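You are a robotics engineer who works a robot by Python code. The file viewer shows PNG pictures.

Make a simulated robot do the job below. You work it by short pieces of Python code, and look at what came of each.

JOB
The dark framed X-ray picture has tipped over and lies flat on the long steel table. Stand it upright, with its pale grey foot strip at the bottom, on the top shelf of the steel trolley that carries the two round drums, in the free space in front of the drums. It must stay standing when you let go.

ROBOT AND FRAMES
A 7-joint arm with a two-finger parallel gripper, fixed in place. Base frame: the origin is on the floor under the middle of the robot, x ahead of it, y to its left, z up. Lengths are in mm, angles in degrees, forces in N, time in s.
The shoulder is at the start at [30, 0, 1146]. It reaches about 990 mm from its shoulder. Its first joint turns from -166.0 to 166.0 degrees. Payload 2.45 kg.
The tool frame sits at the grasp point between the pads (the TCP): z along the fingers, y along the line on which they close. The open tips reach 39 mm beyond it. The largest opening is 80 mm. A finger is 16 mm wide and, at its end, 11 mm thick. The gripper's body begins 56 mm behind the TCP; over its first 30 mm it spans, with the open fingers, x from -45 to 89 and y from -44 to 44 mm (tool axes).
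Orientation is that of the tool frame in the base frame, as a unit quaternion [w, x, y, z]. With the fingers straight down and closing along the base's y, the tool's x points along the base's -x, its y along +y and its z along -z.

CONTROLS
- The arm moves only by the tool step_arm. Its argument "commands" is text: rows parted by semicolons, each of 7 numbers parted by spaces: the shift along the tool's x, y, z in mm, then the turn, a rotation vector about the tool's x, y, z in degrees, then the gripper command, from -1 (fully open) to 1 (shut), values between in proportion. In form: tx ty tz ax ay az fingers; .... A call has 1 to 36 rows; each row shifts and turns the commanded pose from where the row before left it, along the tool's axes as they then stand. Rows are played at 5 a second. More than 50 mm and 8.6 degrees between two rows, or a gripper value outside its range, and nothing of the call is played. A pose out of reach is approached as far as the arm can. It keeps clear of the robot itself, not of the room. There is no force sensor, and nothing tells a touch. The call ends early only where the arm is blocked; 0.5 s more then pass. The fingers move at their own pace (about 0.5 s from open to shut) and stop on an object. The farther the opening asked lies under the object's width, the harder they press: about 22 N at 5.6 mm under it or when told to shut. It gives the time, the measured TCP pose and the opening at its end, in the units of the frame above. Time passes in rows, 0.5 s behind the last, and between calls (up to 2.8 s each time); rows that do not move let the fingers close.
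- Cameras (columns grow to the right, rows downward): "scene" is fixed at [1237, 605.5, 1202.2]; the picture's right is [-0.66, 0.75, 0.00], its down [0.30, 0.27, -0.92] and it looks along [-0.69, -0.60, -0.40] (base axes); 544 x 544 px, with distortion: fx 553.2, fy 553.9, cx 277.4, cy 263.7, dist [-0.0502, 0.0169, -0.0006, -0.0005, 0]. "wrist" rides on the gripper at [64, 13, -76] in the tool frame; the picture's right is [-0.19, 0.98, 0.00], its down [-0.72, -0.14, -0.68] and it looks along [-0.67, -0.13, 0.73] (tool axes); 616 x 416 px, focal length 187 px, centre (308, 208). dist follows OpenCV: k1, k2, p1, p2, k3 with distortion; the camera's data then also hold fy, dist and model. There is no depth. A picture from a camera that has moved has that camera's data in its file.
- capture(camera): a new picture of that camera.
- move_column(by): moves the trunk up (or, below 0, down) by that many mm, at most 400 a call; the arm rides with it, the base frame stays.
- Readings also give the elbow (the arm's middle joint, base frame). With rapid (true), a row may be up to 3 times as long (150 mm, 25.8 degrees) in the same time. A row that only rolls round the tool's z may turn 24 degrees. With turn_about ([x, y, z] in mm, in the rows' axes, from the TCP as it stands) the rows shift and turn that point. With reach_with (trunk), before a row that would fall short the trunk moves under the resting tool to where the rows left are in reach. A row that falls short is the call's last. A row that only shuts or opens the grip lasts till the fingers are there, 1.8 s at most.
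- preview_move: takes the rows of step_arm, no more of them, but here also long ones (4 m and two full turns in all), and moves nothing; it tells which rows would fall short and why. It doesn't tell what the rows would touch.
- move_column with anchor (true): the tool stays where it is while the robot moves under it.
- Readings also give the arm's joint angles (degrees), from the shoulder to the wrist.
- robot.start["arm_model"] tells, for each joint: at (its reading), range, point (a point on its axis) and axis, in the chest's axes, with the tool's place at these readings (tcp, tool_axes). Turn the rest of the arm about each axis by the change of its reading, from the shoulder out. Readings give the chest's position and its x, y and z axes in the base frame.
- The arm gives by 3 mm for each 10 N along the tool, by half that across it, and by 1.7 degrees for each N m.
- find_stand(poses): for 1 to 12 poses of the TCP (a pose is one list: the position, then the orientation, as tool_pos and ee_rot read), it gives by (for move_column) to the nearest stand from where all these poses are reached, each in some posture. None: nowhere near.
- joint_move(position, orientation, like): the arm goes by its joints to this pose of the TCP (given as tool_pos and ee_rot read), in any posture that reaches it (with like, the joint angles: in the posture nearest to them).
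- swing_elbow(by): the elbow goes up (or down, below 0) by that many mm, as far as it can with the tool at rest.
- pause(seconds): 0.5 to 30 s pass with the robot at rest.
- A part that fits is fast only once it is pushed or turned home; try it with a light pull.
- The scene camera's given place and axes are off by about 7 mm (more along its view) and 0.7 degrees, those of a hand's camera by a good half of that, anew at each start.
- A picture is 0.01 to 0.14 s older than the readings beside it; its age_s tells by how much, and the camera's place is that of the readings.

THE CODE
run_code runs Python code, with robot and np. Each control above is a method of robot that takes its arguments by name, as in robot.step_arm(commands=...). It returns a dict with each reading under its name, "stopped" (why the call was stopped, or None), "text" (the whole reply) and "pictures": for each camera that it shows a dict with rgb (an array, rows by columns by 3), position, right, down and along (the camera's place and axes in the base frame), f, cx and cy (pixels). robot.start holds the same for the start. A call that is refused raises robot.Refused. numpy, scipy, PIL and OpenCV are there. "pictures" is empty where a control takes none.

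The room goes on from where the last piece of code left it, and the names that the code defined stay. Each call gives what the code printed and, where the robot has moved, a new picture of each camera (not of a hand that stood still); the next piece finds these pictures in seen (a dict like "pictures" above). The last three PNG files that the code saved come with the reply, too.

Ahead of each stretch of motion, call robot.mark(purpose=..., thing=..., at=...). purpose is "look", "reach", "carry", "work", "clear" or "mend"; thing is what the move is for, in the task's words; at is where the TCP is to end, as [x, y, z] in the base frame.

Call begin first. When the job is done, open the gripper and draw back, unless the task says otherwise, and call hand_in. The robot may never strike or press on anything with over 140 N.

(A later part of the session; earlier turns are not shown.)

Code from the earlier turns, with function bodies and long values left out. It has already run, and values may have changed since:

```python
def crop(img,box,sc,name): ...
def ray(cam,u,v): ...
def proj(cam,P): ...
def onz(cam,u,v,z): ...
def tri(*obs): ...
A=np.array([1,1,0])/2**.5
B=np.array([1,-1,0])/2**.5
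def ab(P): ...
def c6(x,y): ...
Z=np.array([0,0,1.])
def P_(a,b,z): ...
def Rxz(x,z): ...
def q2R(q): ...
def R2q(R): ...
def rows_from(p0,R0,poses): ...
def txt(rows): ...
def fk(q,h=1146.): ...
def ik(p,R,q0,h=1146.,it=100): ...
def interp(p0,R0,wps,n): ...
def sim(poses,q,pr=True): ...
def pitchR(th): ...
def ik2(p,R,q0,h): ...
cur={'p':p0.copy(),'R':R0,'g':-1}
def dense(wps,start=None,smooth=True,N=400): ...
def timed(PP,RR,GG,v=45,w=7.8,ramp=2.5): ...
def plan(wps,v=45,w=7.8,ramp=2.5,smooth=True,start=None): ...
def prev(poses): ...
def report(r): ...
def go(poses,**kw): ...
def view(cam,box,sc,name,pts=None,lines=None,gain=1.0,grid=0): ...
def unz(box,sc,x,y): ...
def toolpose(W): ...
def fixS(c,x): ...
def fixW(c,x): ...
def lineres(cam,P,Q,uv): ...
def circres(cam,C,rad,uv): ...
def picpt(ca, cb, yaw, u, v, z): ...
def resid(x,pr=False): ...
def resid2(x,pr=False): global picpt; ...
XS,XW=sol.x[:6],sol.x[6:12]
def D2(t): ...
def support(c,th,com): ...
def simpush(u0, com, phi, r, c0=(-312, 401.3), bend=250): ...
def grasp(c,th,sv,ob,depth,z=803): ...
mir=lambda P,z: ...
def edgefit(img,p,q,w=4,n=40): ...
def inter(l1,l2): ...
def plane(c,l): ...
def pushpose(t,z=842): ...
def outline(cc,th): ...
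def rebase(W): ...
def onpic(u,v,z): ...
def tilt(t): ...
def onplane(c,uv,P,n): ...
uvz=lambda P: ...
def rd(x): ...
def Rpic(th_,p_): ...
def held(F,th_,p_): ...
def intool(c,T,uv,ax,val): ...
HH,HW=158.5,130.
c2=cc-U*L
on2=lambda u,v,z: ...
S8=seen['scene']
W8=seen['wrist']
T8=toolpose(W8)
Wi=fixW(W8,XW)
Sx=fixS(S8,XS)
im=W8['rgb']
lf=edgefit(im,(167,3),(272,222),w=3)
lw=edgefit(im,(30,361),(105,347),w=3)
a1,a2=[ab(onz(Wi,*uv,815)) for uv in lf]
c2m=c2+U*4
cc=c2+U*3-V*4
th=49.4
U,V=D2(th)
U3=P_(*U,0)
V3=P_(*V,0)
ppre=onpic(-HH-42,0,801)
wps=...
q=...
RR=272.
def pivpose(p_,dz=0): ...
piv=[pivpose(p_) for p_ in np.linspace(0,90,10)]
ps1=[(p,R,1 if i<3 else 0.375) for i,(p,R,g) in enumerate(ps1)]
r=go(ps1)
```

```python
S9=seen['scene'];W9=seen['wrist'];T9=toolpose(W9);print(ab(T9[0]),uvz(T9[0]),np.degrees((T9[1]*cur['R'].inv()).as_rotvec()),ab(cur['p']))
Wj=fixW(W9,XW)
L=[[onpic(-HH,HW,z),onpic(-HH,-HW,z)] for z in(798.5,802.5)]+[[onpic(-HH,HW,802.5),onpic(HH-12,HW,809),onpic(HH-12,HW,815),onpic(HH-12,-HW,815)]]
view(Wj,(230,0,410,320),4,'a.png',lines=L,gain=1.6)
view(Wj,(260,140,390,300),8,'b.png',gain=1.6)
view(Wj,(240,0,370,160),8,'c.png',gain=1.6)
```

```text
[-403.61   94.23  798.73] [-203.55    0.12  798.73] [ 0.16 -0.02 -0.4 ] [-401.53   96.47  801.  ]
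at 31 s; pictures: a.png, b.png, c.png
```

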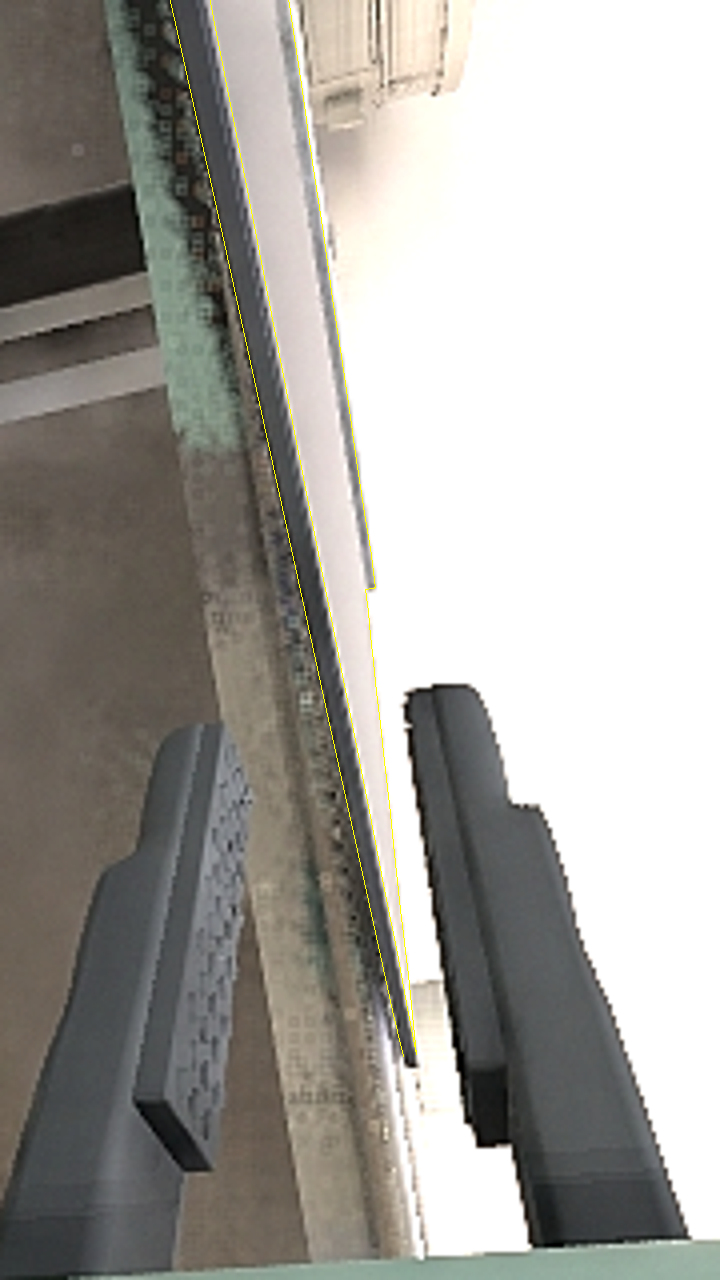

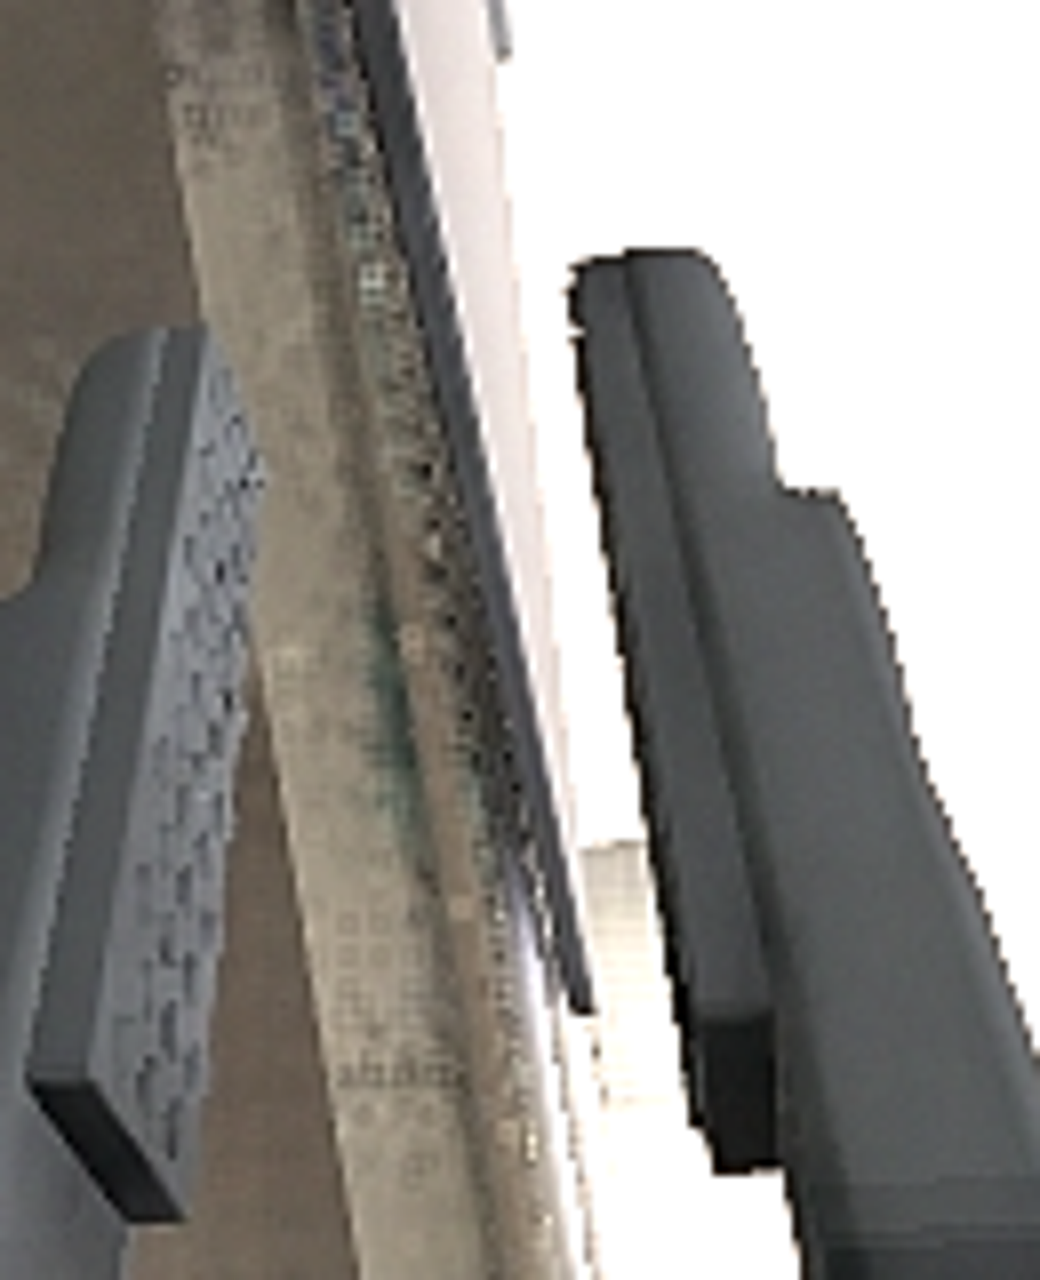

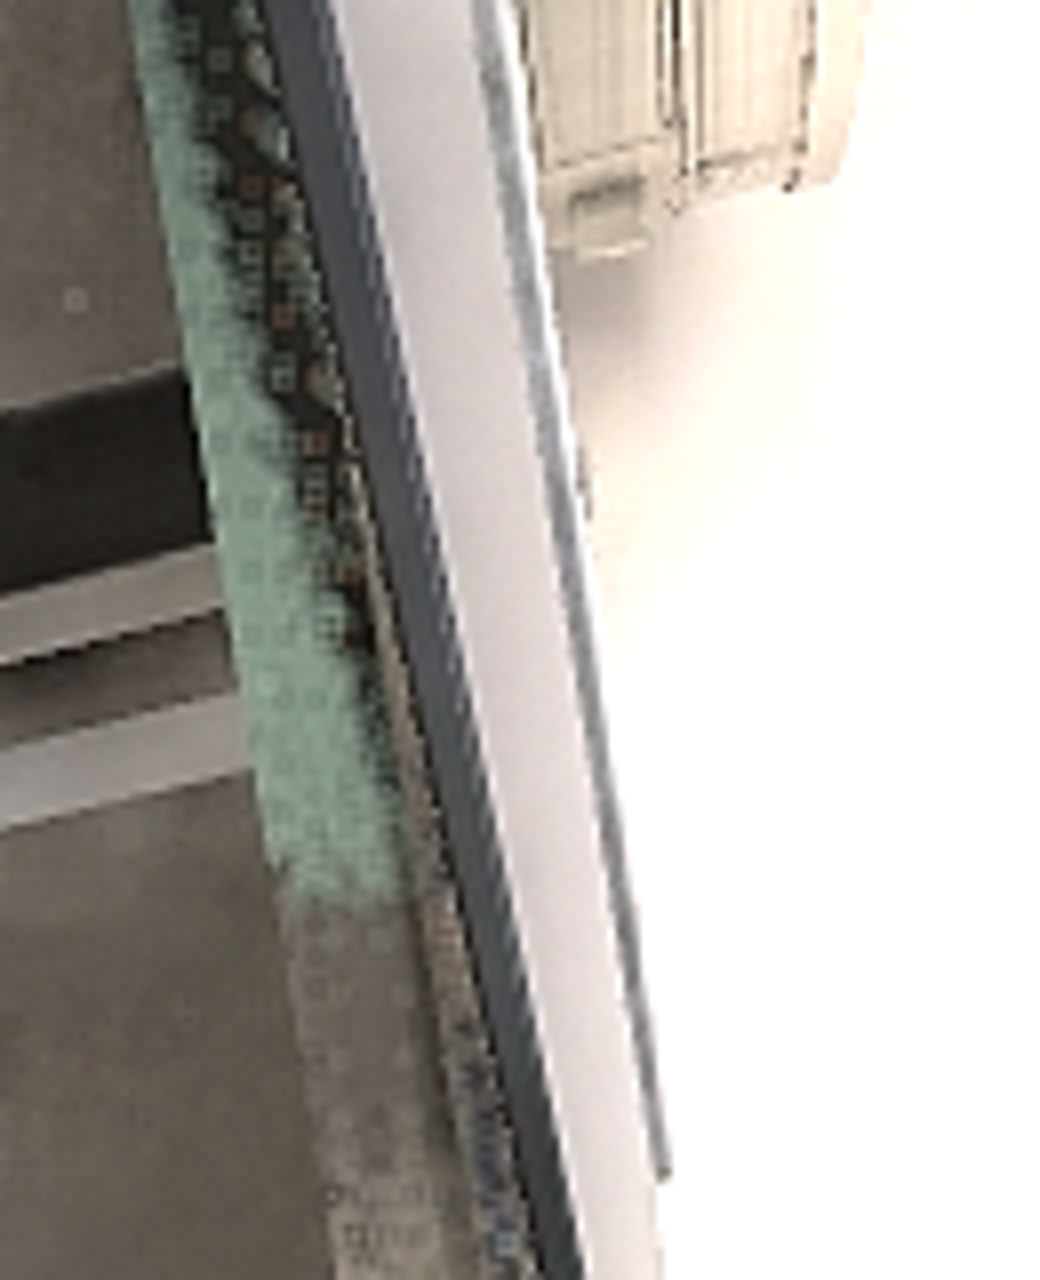

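```python
print(uvz(onz(Wj,*unz((260,140),8,583,1014),800.5)),uvz(onplane(Wj,unz((260,140),8,583,1014),onpic(0,HW,0),V3)))
print(intool(Wj,T9,unz((260,140),8,207,330),0,7))
rebase(W9)
pg=onpic(-HH+43.5,0,801.6);Rg2=Rpic(th,-1.2)
ps=plan([(onpic(-HH-25,0,801.3),Rg2,0.375),(pg,Rg2,0.375)],v=22,w=5,ramp=2.5,smooth=False)
ps+=[(pg,Rg2,1)]
r=go(ps)
```

```text
[-161.68  130.87  800.5 ] [-162.18  130.    800.54]
[  7.   -13.55  19.94]
stopped None t 33.4 ab [-345.78  163.77  802.9 ] err [0.12 2.38 1.3 ] rot err [0.17 0.16 0.16] grip 3.8 q [150.4, 84.0, 17.0, 89.9, 34.4, 86.6, -72.6] chest [-0.1, 0.4, 1146.6]
at 33 s; pictures: scene, wrist
```

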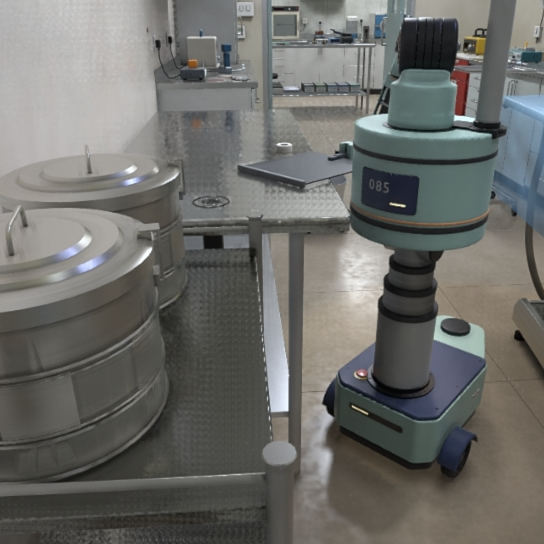

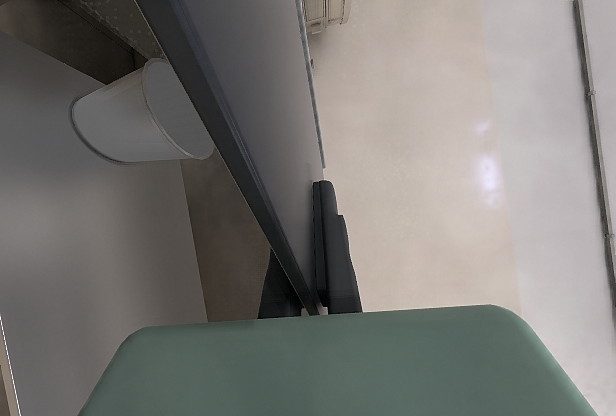

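```python
S10=seen['scene'];W10=seen['wrist'];T10=toolpose(W10);print(uvz(T10[0]),uvz(cur['p']),np.degrees((T10[1]*cur['R'].inv()).as_rotvec()))
Wk=fixW(W10,XW)
def inhand(W,w=6):
    c=fixW(W,XW);T=toolpose(W);l=edgefit(W['rgb'],(137,3),(228,168),w=w)
    return [intool(c,T,uv,1,-2.0) for uv in l],l
print(inhand(W10))
view(Wk,(240,130,380,325),6,'a.png',gain=1.8)
print('foot end',intool(Wk,T10,(324.5,167.5),0,-HW))
Etool=cur['R'].inv().apply(onpic(HH-2,0,799)-cur['p']);print(Etool)
E0=onpic(HH-2,0,799)
def pivpose(p_,dz=0): R=Rpic(th,p_);return E0+dz*Z-R.apply([0,-8.2,Etool[2]]),R,1
print(uvz(pivpose(-1.2)[0]))
ps=plan([pivpose(p_) for p_ in np.linspace(2,50,25)],v=30,w=5.5,ramp=3,smooth=False)
prev(ps)
```

```text
[-113.64    0.17  803.49] [-115.     0.   801.6] [ 0.14  0.03 -0.03]
([array([ 69.31,  -2.  , -48.28]), array([ 53.73,  -2.  , -48.19])], (array([136.86,   3.08]), array([227.82, 168.1 ])))
foot end [-130.      5.68  260.56]
[  0.    -8.29 271.39]
[-115.     -0.    801.51]
13 every row is in reach
at 33 s; pictures: scene, wrist, a.png
```

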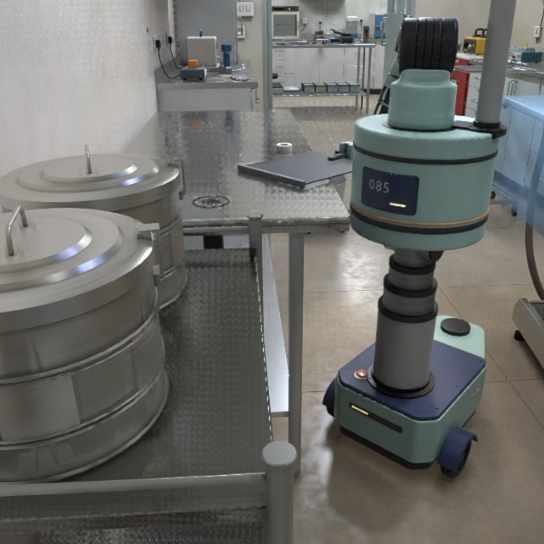

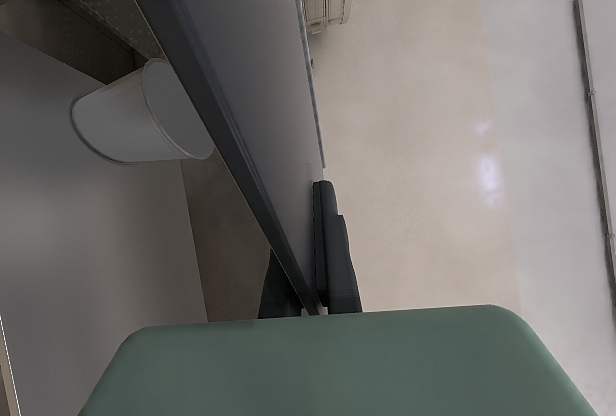

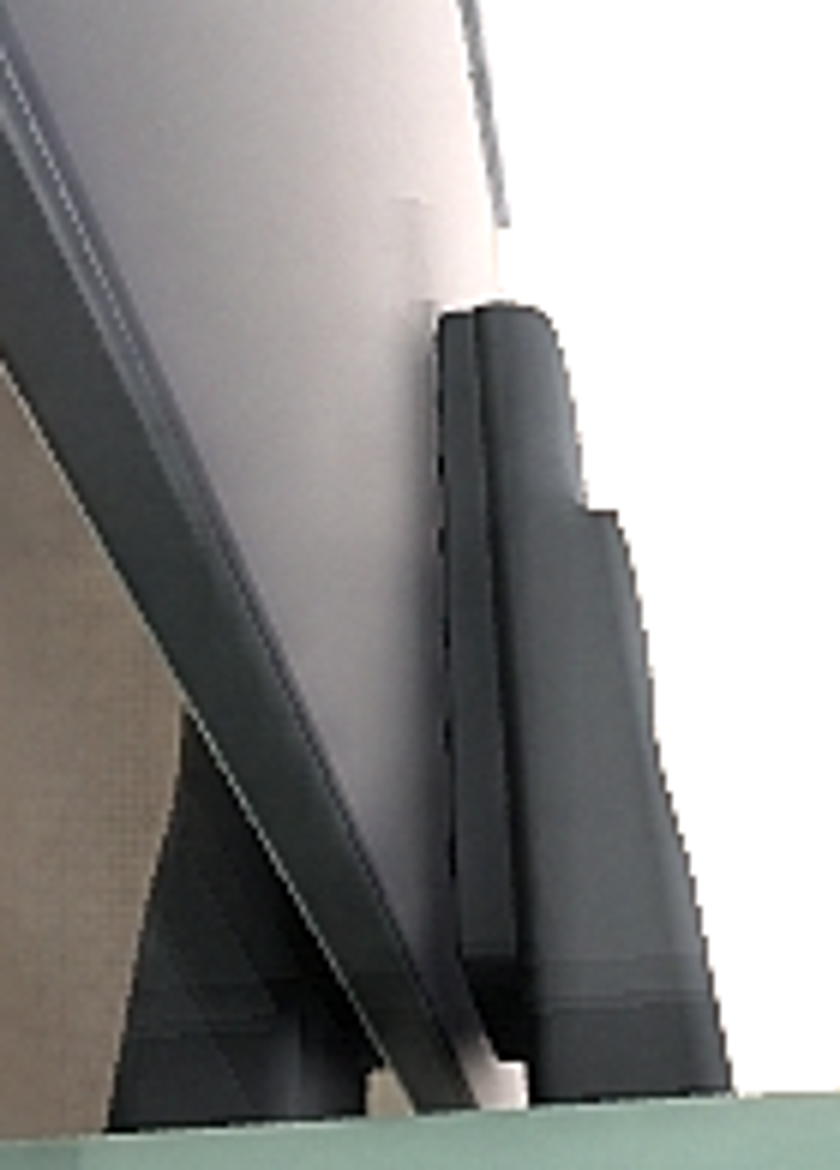

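```python
def pivpose(p_,dz=0):
    R=Rpic(th,p_);k=np.clip(p_/30,0,1);rad=271.4-2.2*k
    return E0-2.2*k*U3+(dz-1.0*k)*Z-R.apply([0,-8.2,rad]),R,1
ps=plan([pivpose(p_) for p_ in np.linspace(2,50,25)],v=30,w=5.5,ramp=3,smooth=False)
robot.mark(purpose='carry',thing='X-ray picture: tilt it upright on its foot, then to the trolley top shelf',at=[float(v) for v in P_(540,484,1031)])
r=go(ps)
```

```text
stopped None t 36.4 ab [-277.61  241.69 1011.3 ] err [1.55 2.45 1.81] rot err [ 0.15 -0.57  0.15] grip 3.8 q [133.8, 27.6, 18.4, 129.5, 39.6, 48.7, -55.0] chest [0.6, -0.1, 1146.7]
at 36 s; pictures: scene, wrist
```

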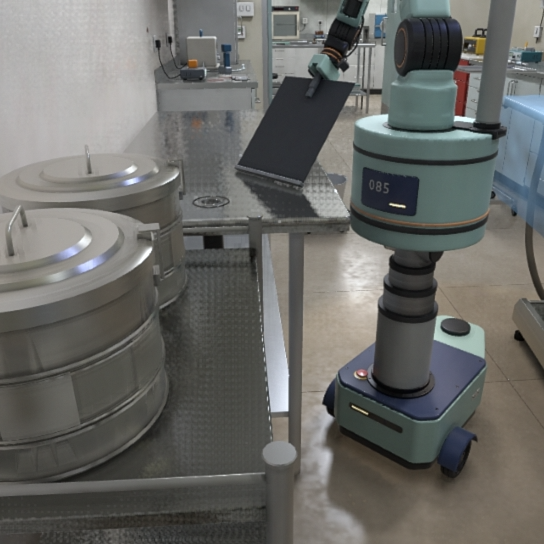

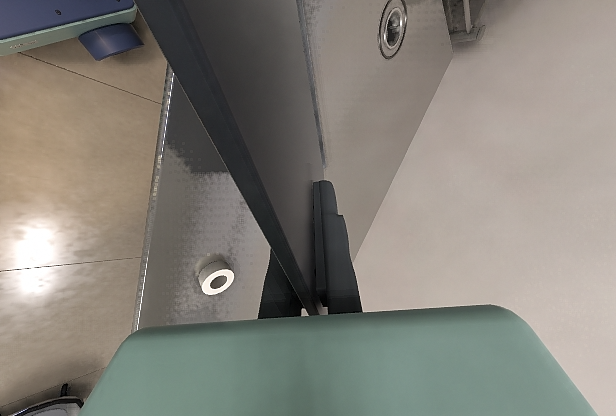

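```python
S11=seen['scene'];W11=seen['wrist'];T11=toolpose(W11);dr=np.degrees((T11[1]*cur['R'].inv()).as_rotvec());print(uvz(T11[0]),uvz(cur['p']),dr,dr@V3,dr@U3)
print(inhand(W11))
view(fixS(S11,XS),(220,40,370,200),7,'a.png',gain=1.3)
view(fixW(W11,XW),(240,0,380,325),4,'b.png',gain=1.6)
```

```text
[ -10.29   -0.03 1010.27] [ -12.46    0.   1009.49] [ 0.1  -0.45  0.12] 0.4430301908979112 0.13752307910334724
([array([ 69.25,  -2.  , -48.5 ]), array([ 53.76,  -2.  , -48.3 ])], (array([135.62,   3.77]), array([227.46, 168.3 ])))
at 36 s; pictures: a.png, b.png
```

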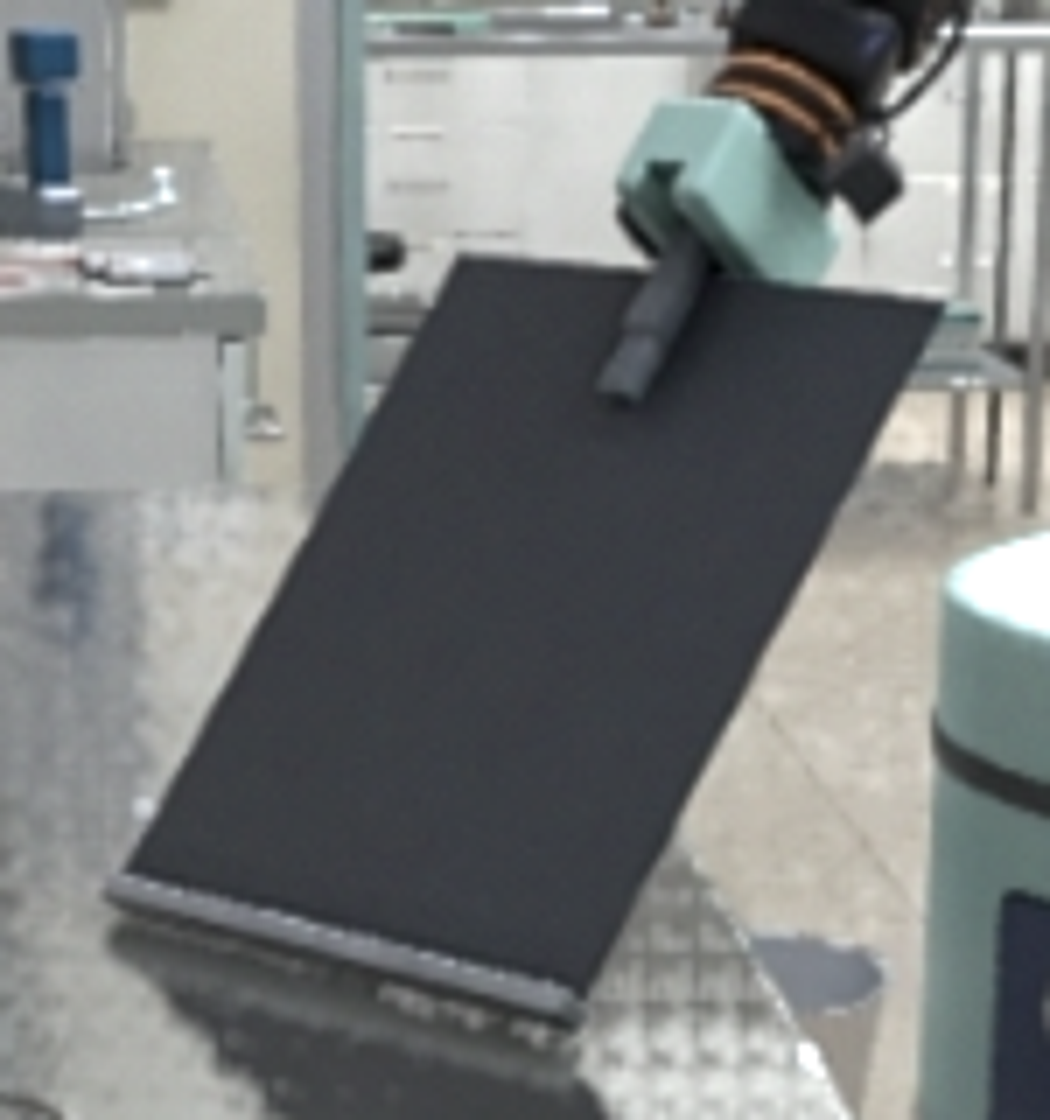

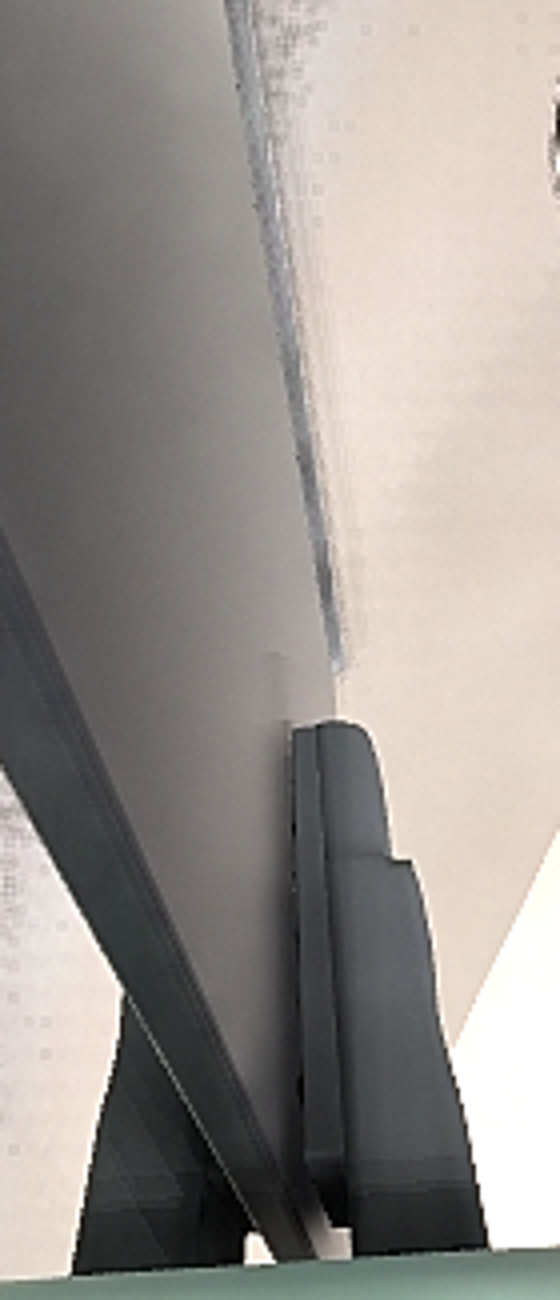

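```python
ps=plan([pivpose(p_) for p_ in np.linspace(52,90,20)],v=30,w=5.5,ramp=3,smooth=False)
ps+=plan([pivpose(90,20)],v=10,ramp=2,start=ps[-1])
prev(ps)
r=go(ps)
```

```text
16 every row is in reach
stopped None t 40.0 ab [-164.54  373.42 1087.8 ] err [0.76 1.34 0.6 ] rot err [ 0.08 -0.08  0.03] grip 3.8 q [85.1, 10.8, 13.5, 126.2, -3.6, 43.4, 25.1] chest [0.9, -0.1, 1146.7]
at 40 s; pictures: scene, wrist
```

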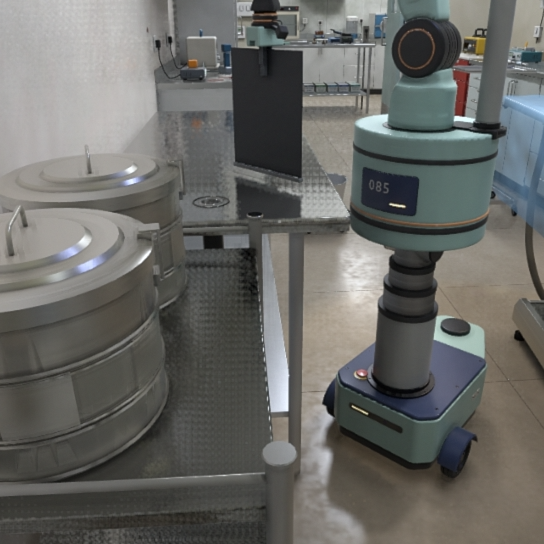

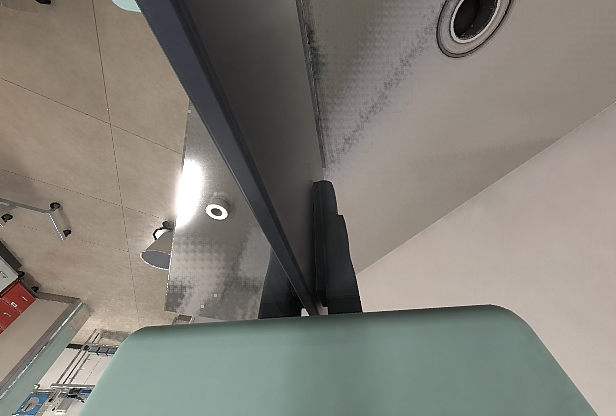

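```python
S12=seen['scene'];W12=seen['wrist'];T12=toolpose(W12);dr=np.degrees((T12[1]*cur['R'].inv()).as_rotvec());print(uvz(T12[0]),uvz(cur['p']),dr,dr@V3,dr@U3)
print(inhand(W12))
def held_outline(T,zb=269.2):
    f=lambda x,y,z:T[0]+T[1].apply([x,y,z])
    return [[f(-HW,2,zb-317.4),f(HW,2,zb-317.4),f(HW,2,zb-12),f(HW,8,zb-12),f(HW,8,zb),f(-HW,8,zb),f(-HW,8,zb-12),f(-HW,2,zb-12),f(-HW,2,zb-317.4)]]
view(fixS(S12,XS),(215,20,325,215),6,'a.png',gain=1.3,lines=held_outline(T12))
view(fixS(S12,XS),(220,150,320,210),12,'b.png',gain=1.5)
rr=robot.pause(seconds=2);print(rr['grip_width'],rr['tool_pos'])
Wt=robot.capture(camera='wrist')['pictures']['wrist'];print(inhand(Wt))
```

```text
[ 164.35   -0.41 1088.76] [ 162.5    0.  1087.2] [ 0.04  0.02 -0.1 ] -0.02014144406143683 0.04241744411857502
([array([ 69.29,  -2.  , -48.33]), array([ 53.72,  -2.  , -48.15])], (array([136.6 ,   3.22]), array([227.94, 168.03])))
3.8 [147.4, -379.9, 1088.1]
([array([ 69.27,  -2.  , -48.42]), array([ 53.74,  -2.  , -48.23])], (array([136.08,   3.51]), array([227.68, 168.18])))
at 42 s; pictures: scene, wrist, a.png, b.png
```

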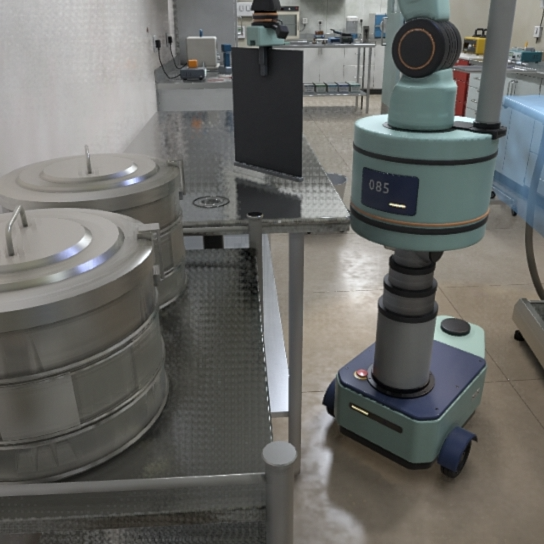

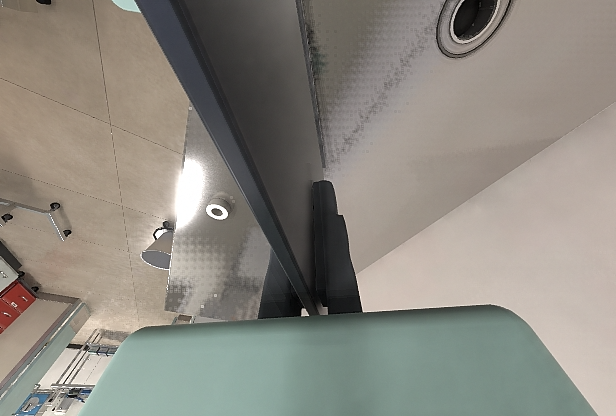

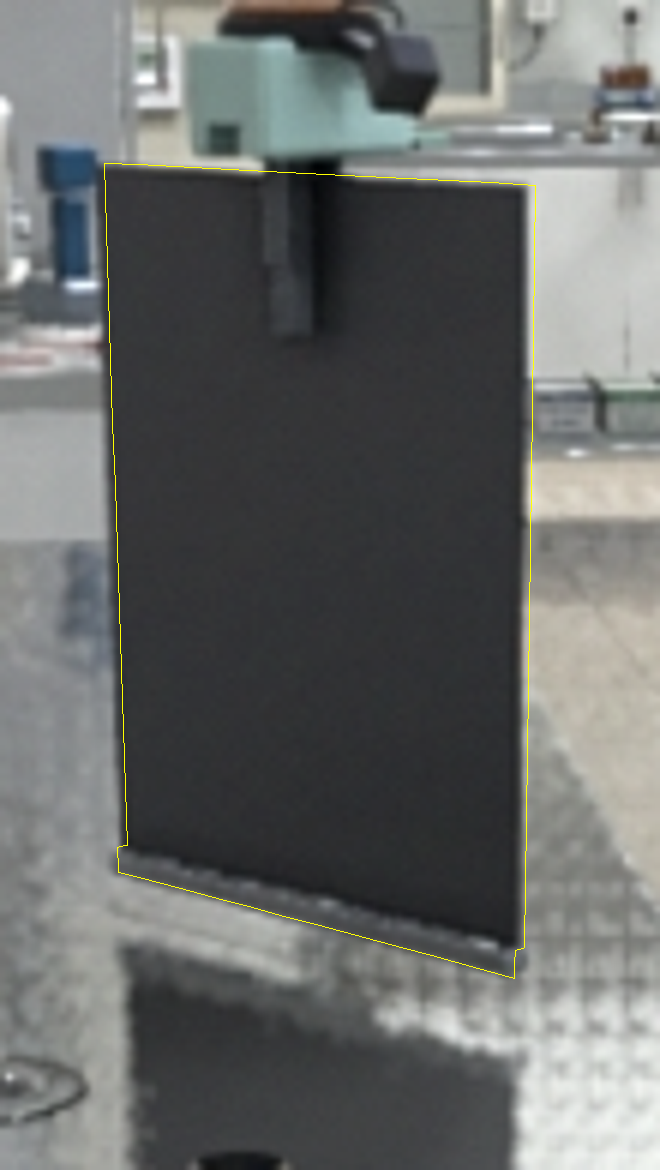

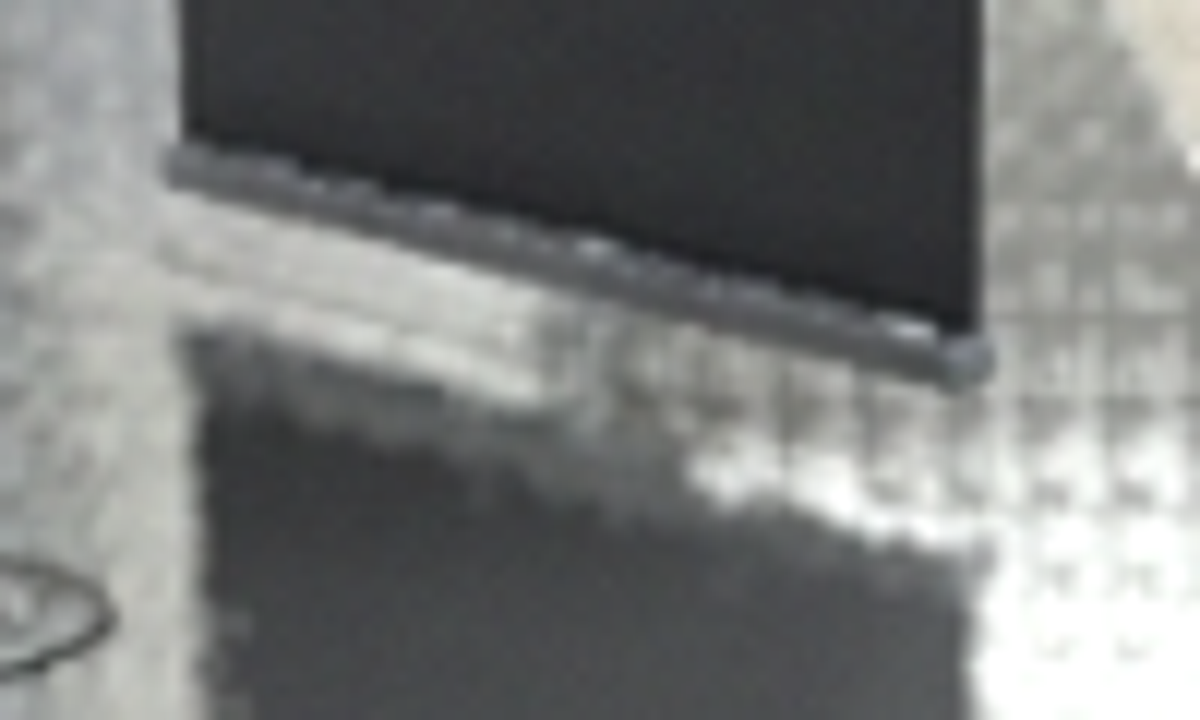

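```python
wps=[(P_(-85,432,1124),Rpic(63,90),1),(P_(100,479,1135),Rpic(84,90),1),(P_(375,482,1130),Rpic(90,90),1),(P_(495,482,1098),Rpic(90,90),1),(P_(540,482,1051),Rpic(90,90),1)]
ps=plan(wps,v=36,w=6,ramp=4)
for p,R,g in ps: print(ab(p),ab(p+R.apply([-130,0,269])),ab(p+R.apply([130,0,269])),round(float(np.degrees(np.arccos(-R.apply([0,0,1])[2]))),1))
pv=robot.preview_move(commands=txt(rows_from(cur['p'],cur['R'],ps)))['text'];print(len(ps),pv)
if 'every row' in pv: r=go(ps)
```

```text
code43:4: RuntimeWarning: invalid value encountered in arccos
  for p,R,g in ps: print(ab(p),ab(p+R.apply([-130,0,269])),ab(p+R.apply([130,0,269])),round(float(np.degrees(np.arccos(-R.apply([0,0,1])[2]))),1))
[-162.47  374.9  1089.07] [-261.96  458.58  820.07] [-62.98 291.21 820.07] nan
[-153.94  383.16 1094.64] [-255.69  464.07  825.64] [-52.19 302.24 825.64] nan
[-139.23  396.5  1103.67] [-244.59  472.66  834.67] [-33.88 320.34 834.67] 0.0
[-116.94  413.97 1114.99] [-227.1   482.99  845.99] [ -6.78 344.95 845.99] nan
[ -87.81  430.77 1123.6 ] [-203.19  490.66  854.6 ] [ 27.58 370.89 854.6 ] nan
[ -55.73  443.77 1127.3 ] [-175.61  494.04  858.3 ] [ 64.16 393.51 858.3 ] nan
[ -23.01  455.32 1130.18] [-146.34  496.45  861.18] [100.31 414.2  861.18] 0.0
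[  10.31  465.15 1132.39] [-115.56  497.66  863.39] [136.18 432.64 863.39] 0.0
[  44.23  472.83 1133.96] [-83.43 497.38 864.96] [171.89 448.28 864.96] nan
[  78.67  477.74 1134.84] [-50.15 495.16 865.84] [207.5  460.31 865.84] 0.0
[ 113.45  479.29 1134.99] [-16.05 490.75 865.99] [242.94 467.84 865.99] 0.0
[ 148.26  479.98 1134.86] [ 18.44 486.96 865.86] [278.07 473.   865.86] 0.0
[ 183.07  480.56 1134.57] [ 53.12 484.39 865.57] [313.01 476.72 865.57] nan
[ 217.88  481.03 1134.13] [ 87.89 482.8  865.13] [347.87 479.26 865.13] nan
[ 252.69  481.41 1133.53] [122.69 481.97 864.53] [382.69 480.85 864.53] nan
[ 287.5   481.7  1132.76] [157.5  481.69 863.76] [417.5  481.71 863.76] 0.0
[ 322.3   481.89 1131.81] [192.3  481.74 862.81] [452.3  482.04 862.81] 0.0
[ 357.1   481.99 1130.67] [227.1  481.93 861.67] [487.1  482.05 861.67] 0.0
[ 391.85  482.   1128.7 ] [261.85 482.04 859.7 ] [521.85 481.96 859.7 ] 0.0
[ 426.12  482.   1122.63] [296.12 482.06 853.63] [556.12 481.94 853.63] nan
[ 459.52  482.   1112.88] [329.52 482.03 843.88] [589.52 481.97 843.88] 0.0
[ 491.7   482.   1099.63] [361.7  482.   830.63] [621.7  482.   830.63] 0.0
[ 516.03  482.   1081.7 ] [386.03 482.   812.7 ] [646.03 482.   812.7 ] nan
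[ 529.99  482.   1065.1 ] [399.99 482.   796.1 ] [659.99 482.   796.1 ] nan
[ 537.58  482.   1054.55] [407.58 482.   785.55] [667.58 482.   785.55] nan
[ 540.  482. 1051.] [410. 482. 782.] [670. 482. 782.] nan
26 every row is in reach
stopped None t 48.3 ab [ 542.28  481.61 1052.9 ] err [ 2.28 -0.39  1.9 ] rot err [0.21 0.09 0.28] grip 3.8 q [8.2, 52.1, 23.2, 63.8, -19.4, 67.7, 148.9] chest [0.4, -0.2, 1146.9]
at 48 s; pictures: scene, wrist
```

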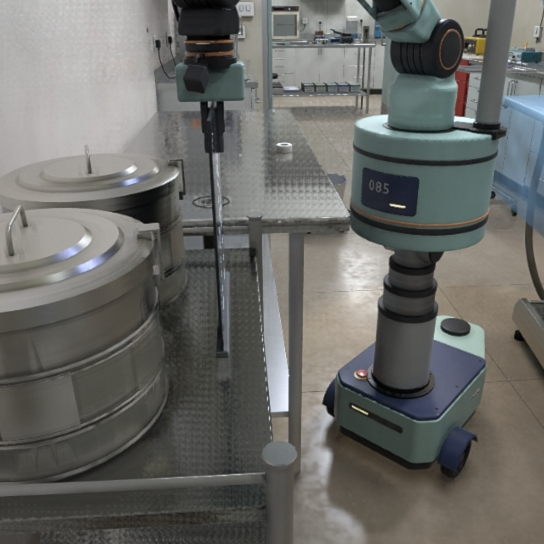

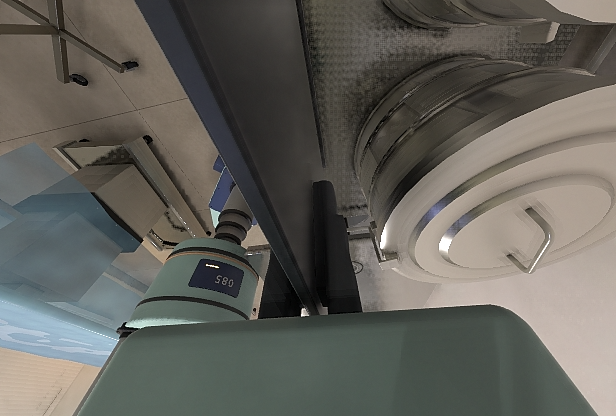

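```python
S13=seen['scene'];W13=seen['wrist'];T13=toolpose(W13);dr=np.degrees((T13[1]*cur['R'].inv()).as_rotvec());print(ab(T13[0]),ab(cur['p']),dr,'about a',dr@A,'about b',dr@B)
print(inhand(W13))
Sx=fixS(S13,XS);Wm=fixW(W13,XW)
f=lambda x,y,z:T13[0]+T13[1].apply([x,y,z])
foot=[f(HW,y,z) for y,z in[(-8.2,257),(-8.2,269),(8.2,269),(8.2,257),(-8.2,257)]]
view(Sx,(195,320,255,400),14,'a.png',gain=2.2)
view(Sx,(195,320,255,400),14,'b.png',gain=2.2,lines=[foot,mir(foot,762),[f(HW,0,-48),f(HW,0,257)]])
view(Sx,(170,80,270,400),4,'c.png',gain=1.6,lines=[[f(HW,0,-48),f(HW,0,257)]])
print(proj(Sx,foot),proj(Sx,mir(foot,762)))
g=(S13['rgb'].astype(float).mean(2));g0=S12['rgb'].astype(float).mean(2)
for v in range(345,390): print(v,g[v,213:234].round().astype(int),round(g[v,219:229].mean()-g0[v,219:229].mean()))
```

```text
[ 543.45  480.72 1054.08] [ 540.  482. 1051.] [0.05 0.12 0.16] about a 0.11921986834508558 about b -0.04464471936504335
([array([ 69.27,  -2.  , -48.43]), array([ 53.74,  -2.  , -48.24])], (array([136.  ,   3.56]), array([227.64, 168.2 ])))
[[226.92 352.32]
 [227.3  359.79]
 [215.16 360.31]
 [214.68 352.83]
 [226.92 352.32]] [[229.01 394.53]
 [228.68 387.52]
 [216.84 388.02]
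 [217.25 395.03]
 [229.01 394.53]]
345 [ 64  63  63  49  30  27  30  27  17  22  57 105 106 110 119 124  94  74
  66  61  59] 4
346 [ 61  64  65  50  31  26  27  24  18  25  65 107 109 114 122 125  94  73
  65  63  63] 6
347 [ 61  66  67  48  32  27  28  24  17  24  65 109 110 113 123 125  92  72
  71  73  70] 7
348 [ 62  64  64  48  34  30  31  27  21  24  65 111 110 115 125 127  91  74
  71  71  67] 11
349 [ 64  60  61  49  34  33  32  29  21  23  65 111 110 115 126 129  93  75
  70  65  63] 12
350 [ 64  59  60  49  37  36  33  29  23  24  60 102 102 107 119 128  95  76
  68  60  56] 8
351 [ 65  63  62  49  44  43  41  41  45  48  59  74  76  84 102 118  95  73
  66  61  57] 3
352 [66 61 65 56 59 64 62 59 58 57 58 59 58 64 79 99 94 75 66 64 63] -3
353 [64 62 62 48 45 49 50 48 46 47 47 44 45 46 58 86 91 72 65 65 64] -16
354 [65 62 64 47 39 43 43 44 44 44 45 45 44 44 56 83 86 72 69 71 68] -18
355 [62 63 62 45 36 41 43 41 42 43 43 44 44 43 53 78 80 74 69 68 65] -18
356 [61 60 56 41 35 40 40 40 41 40 41 41 42 42 50 71 77 76 68 61 59] -21
357 [63 59 53 42 37 39 39 40 40 41 42 42 43 44 52 69 77 74 67 59 55] -22
358 [68 65 58 54 55 63 64 65 68 70 72 72 70 70 72 76 83 77 67 62 58] 2
359 [68 67 64 61 62 68 68 70 72 73 72 72 72 76 77 77 83 77 68 65 65] 4
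360 [68 68 66 63 64 68 69 71 72 74 75 73 73 74 75 75 79 74 66 64 64] 6
361 [67 67 67 63 64 71 74 76 78 79 80 78 76 74 74 75 77 74 68 66 64] 10
362 [68 66 64 61 61 68 77 77 79 79 80 79 77 73 75 74 79 76 70 64 60] 11
363 [65 62 61 61 62 67 77 77 78 78 78 80 76 76 75 75 80 76 68 60 59] 11
364 [65 62 60 58 62 68 77 79 78 77 78 80 76 73 73 73 79 75 66 62 57] 8
365 [65 63 60 58 61 68 76 78 77 78 79 77 78 76 73 73 79 74 70 65 61] 7
366 [70 67 62 57 59 70 77 78 75 77 77 77 79 77 73 73 77 73 69 69 61] 5
367 [72 68 63 61 65 74 78 77 75 77 77 77 78 75 73 71 75 71 67 66 61] 6
368 [70 67 65 65 69 76 76 75 75 77 76 77 76 76 76 76 80 74 71 69 65] 8
369 [72 70 67 63 66 72 74 74 74 77 76 77 75 77 77 78 83 80 74 68 65] 8
370 [69 64 65 62 63 70 74 74 75 76 77 75 76 75 78 76 83 81 73 64 62] 10
371 [67 65 67 64 64 71 75 74 72 74 76 75 76 77 76 78 84 79 72 65 63] 7
372 [70 69 68 67 68 75 80 78 74 76 79 79 80 82 79 80 82 80 73 67 63] 8
373 [73 69 70 70 73 81 84 83 79 79 83 84 84 85 82 83 80 78 70 67 65] 11
374 [75 71 72 73 77 84 86 83 83 83 84 84 84 84 85 83 81 77 70 67 65] 12
375 [70 67 68 71 77 83 82 82 83 83 83 83 84 83 84 84 82 77 72 66 62] 15
376 [71 66 65 70 74 80 81 82 81 79 81 83 80 77 78 79 83 81 74 69 66] 12
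377 [71 66 65 68 73 78 82 84 80 77 78 82 76 72 70 73 80 78 73 67 64] 10
378 [74 69 65 69 71 77 82 82 75 74 75 79 72 66 63 64 70 73 70 63 61] 3
379 [73 69 67 67 68 75 79 79 73 68 74 78 72 64 60 59 59 68 68 63 59] -1
380 [69 69 64 64 64 67 69 72 65 60 68 71 68 62 56 50 54 67 68 67 63] -6
381 [69 69 63 61 63 67 66 70 65 56 56 53 55 51 50 51 57 64 67 67 66] -15
382 [70 67 60 57 59 61 55 60 57 50 48 43 45 43 44 50 59 64 63 61 64] -21
383 [71 66 60 61 61 60 52 50 48 48 52 48 48 45 49 54 59 62 60 60 62] -20
384 [72 66 62 65 63 61 58 53 45 46 52 51 55 51 53 55 57 60 61 60 58] -18
385 [76 68 67 66 63 63 63 60 50 46 46 45 55 53 50 51 52 59 61 60 56] -18
386 [72 68 65 63 60 68 71 65 59 57 54 45 50 49 43 43 50 57 61 60 58] -18
387 [68 68 62 56 55 63 64 65 63 63 58 43 42 44 46 47 57 58 62 63 64] -16
388 [66 67 62 55 58 63 59 63 66 62 56 48 46 48 49 56 66 63 60 61 64] -13
389 [67 68 59 58 62 64 58 61 60 57 51 45 49 51 53 62 70 65 56 57 63] -12
at 48 s; pictures: a.png, b.png, c.png
```

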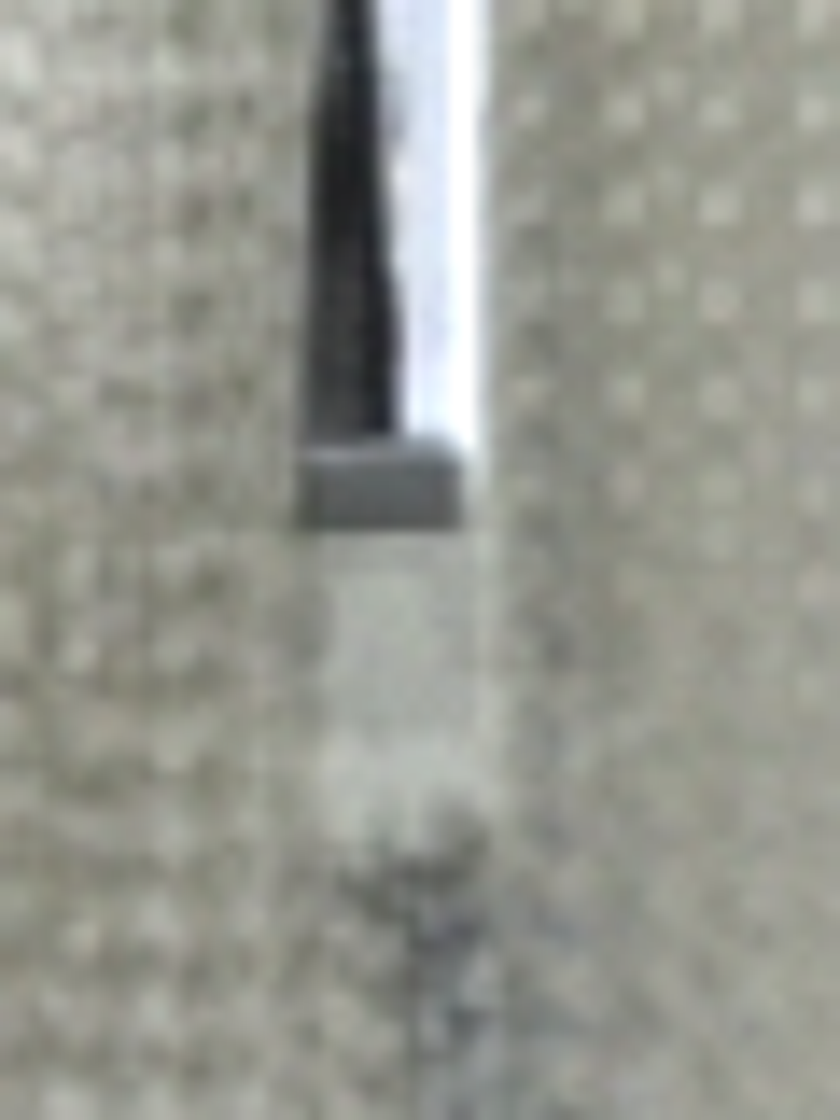

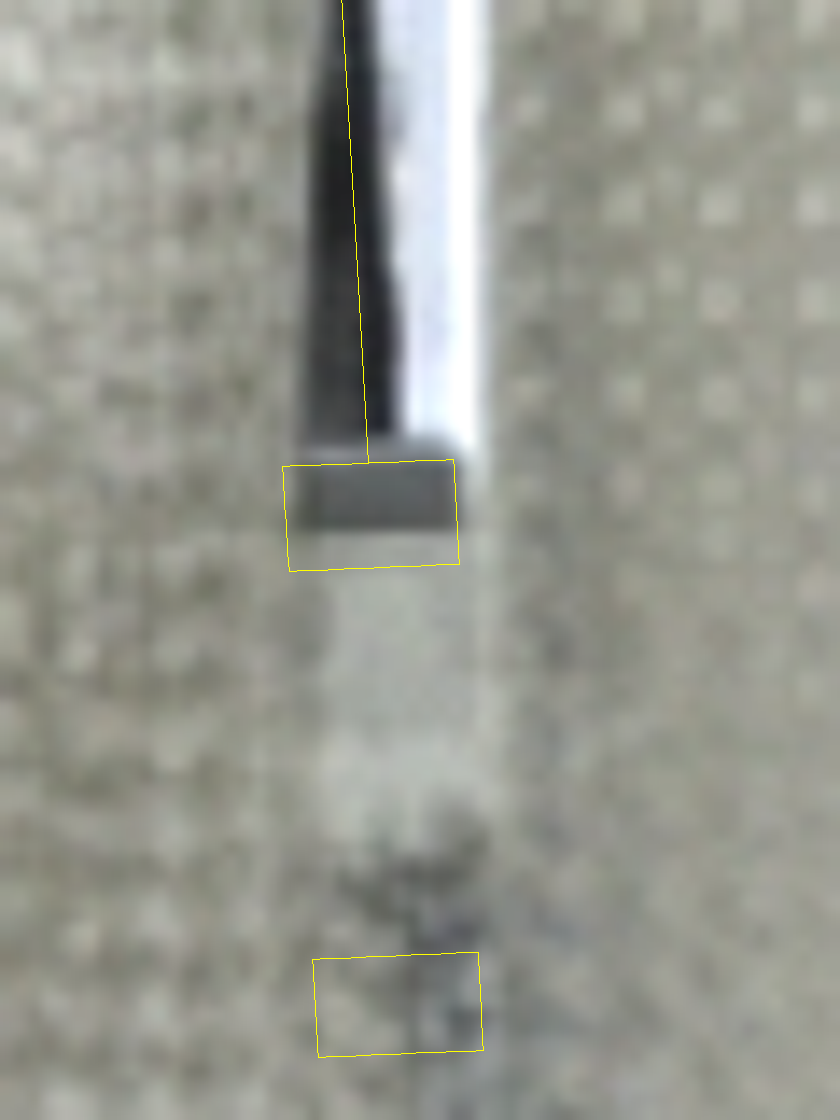

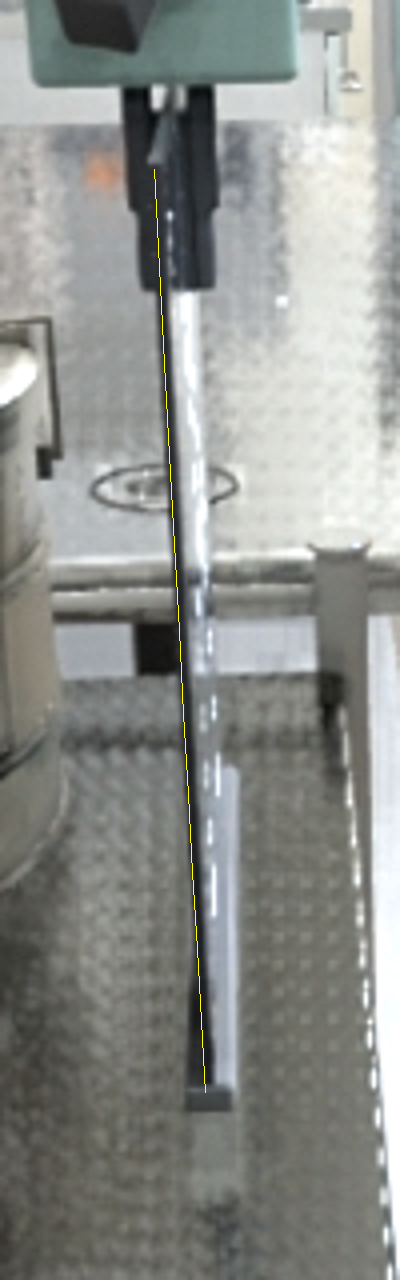

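```python
p=cur['p'].copy();R=cur['R']
ps=[(p-Z*d,R,1) for d in(2.5,7.5,12,15.3,17.5,19,20.2)]
robot.mark(purpose='carry',thing='X-ray picture: set its foot on the trolley top shelf',at=[float(v) for v in ps[-1][0]])
r=go(ps)
```

```text
stopped None t 49.7 ab [ 541.64  480.55 1036.2 ] err [ 1.64 -1.45  5.4 ] rot err [ 0.04 -0.11  0.28] grip 3.8 q [8.0, 52.7, 22.5, 65.5, -19.5, 65.3, 149.2] chest [-0.0, -0.2, 1146.9]
at 50 s; pictures: scene, wrist
```

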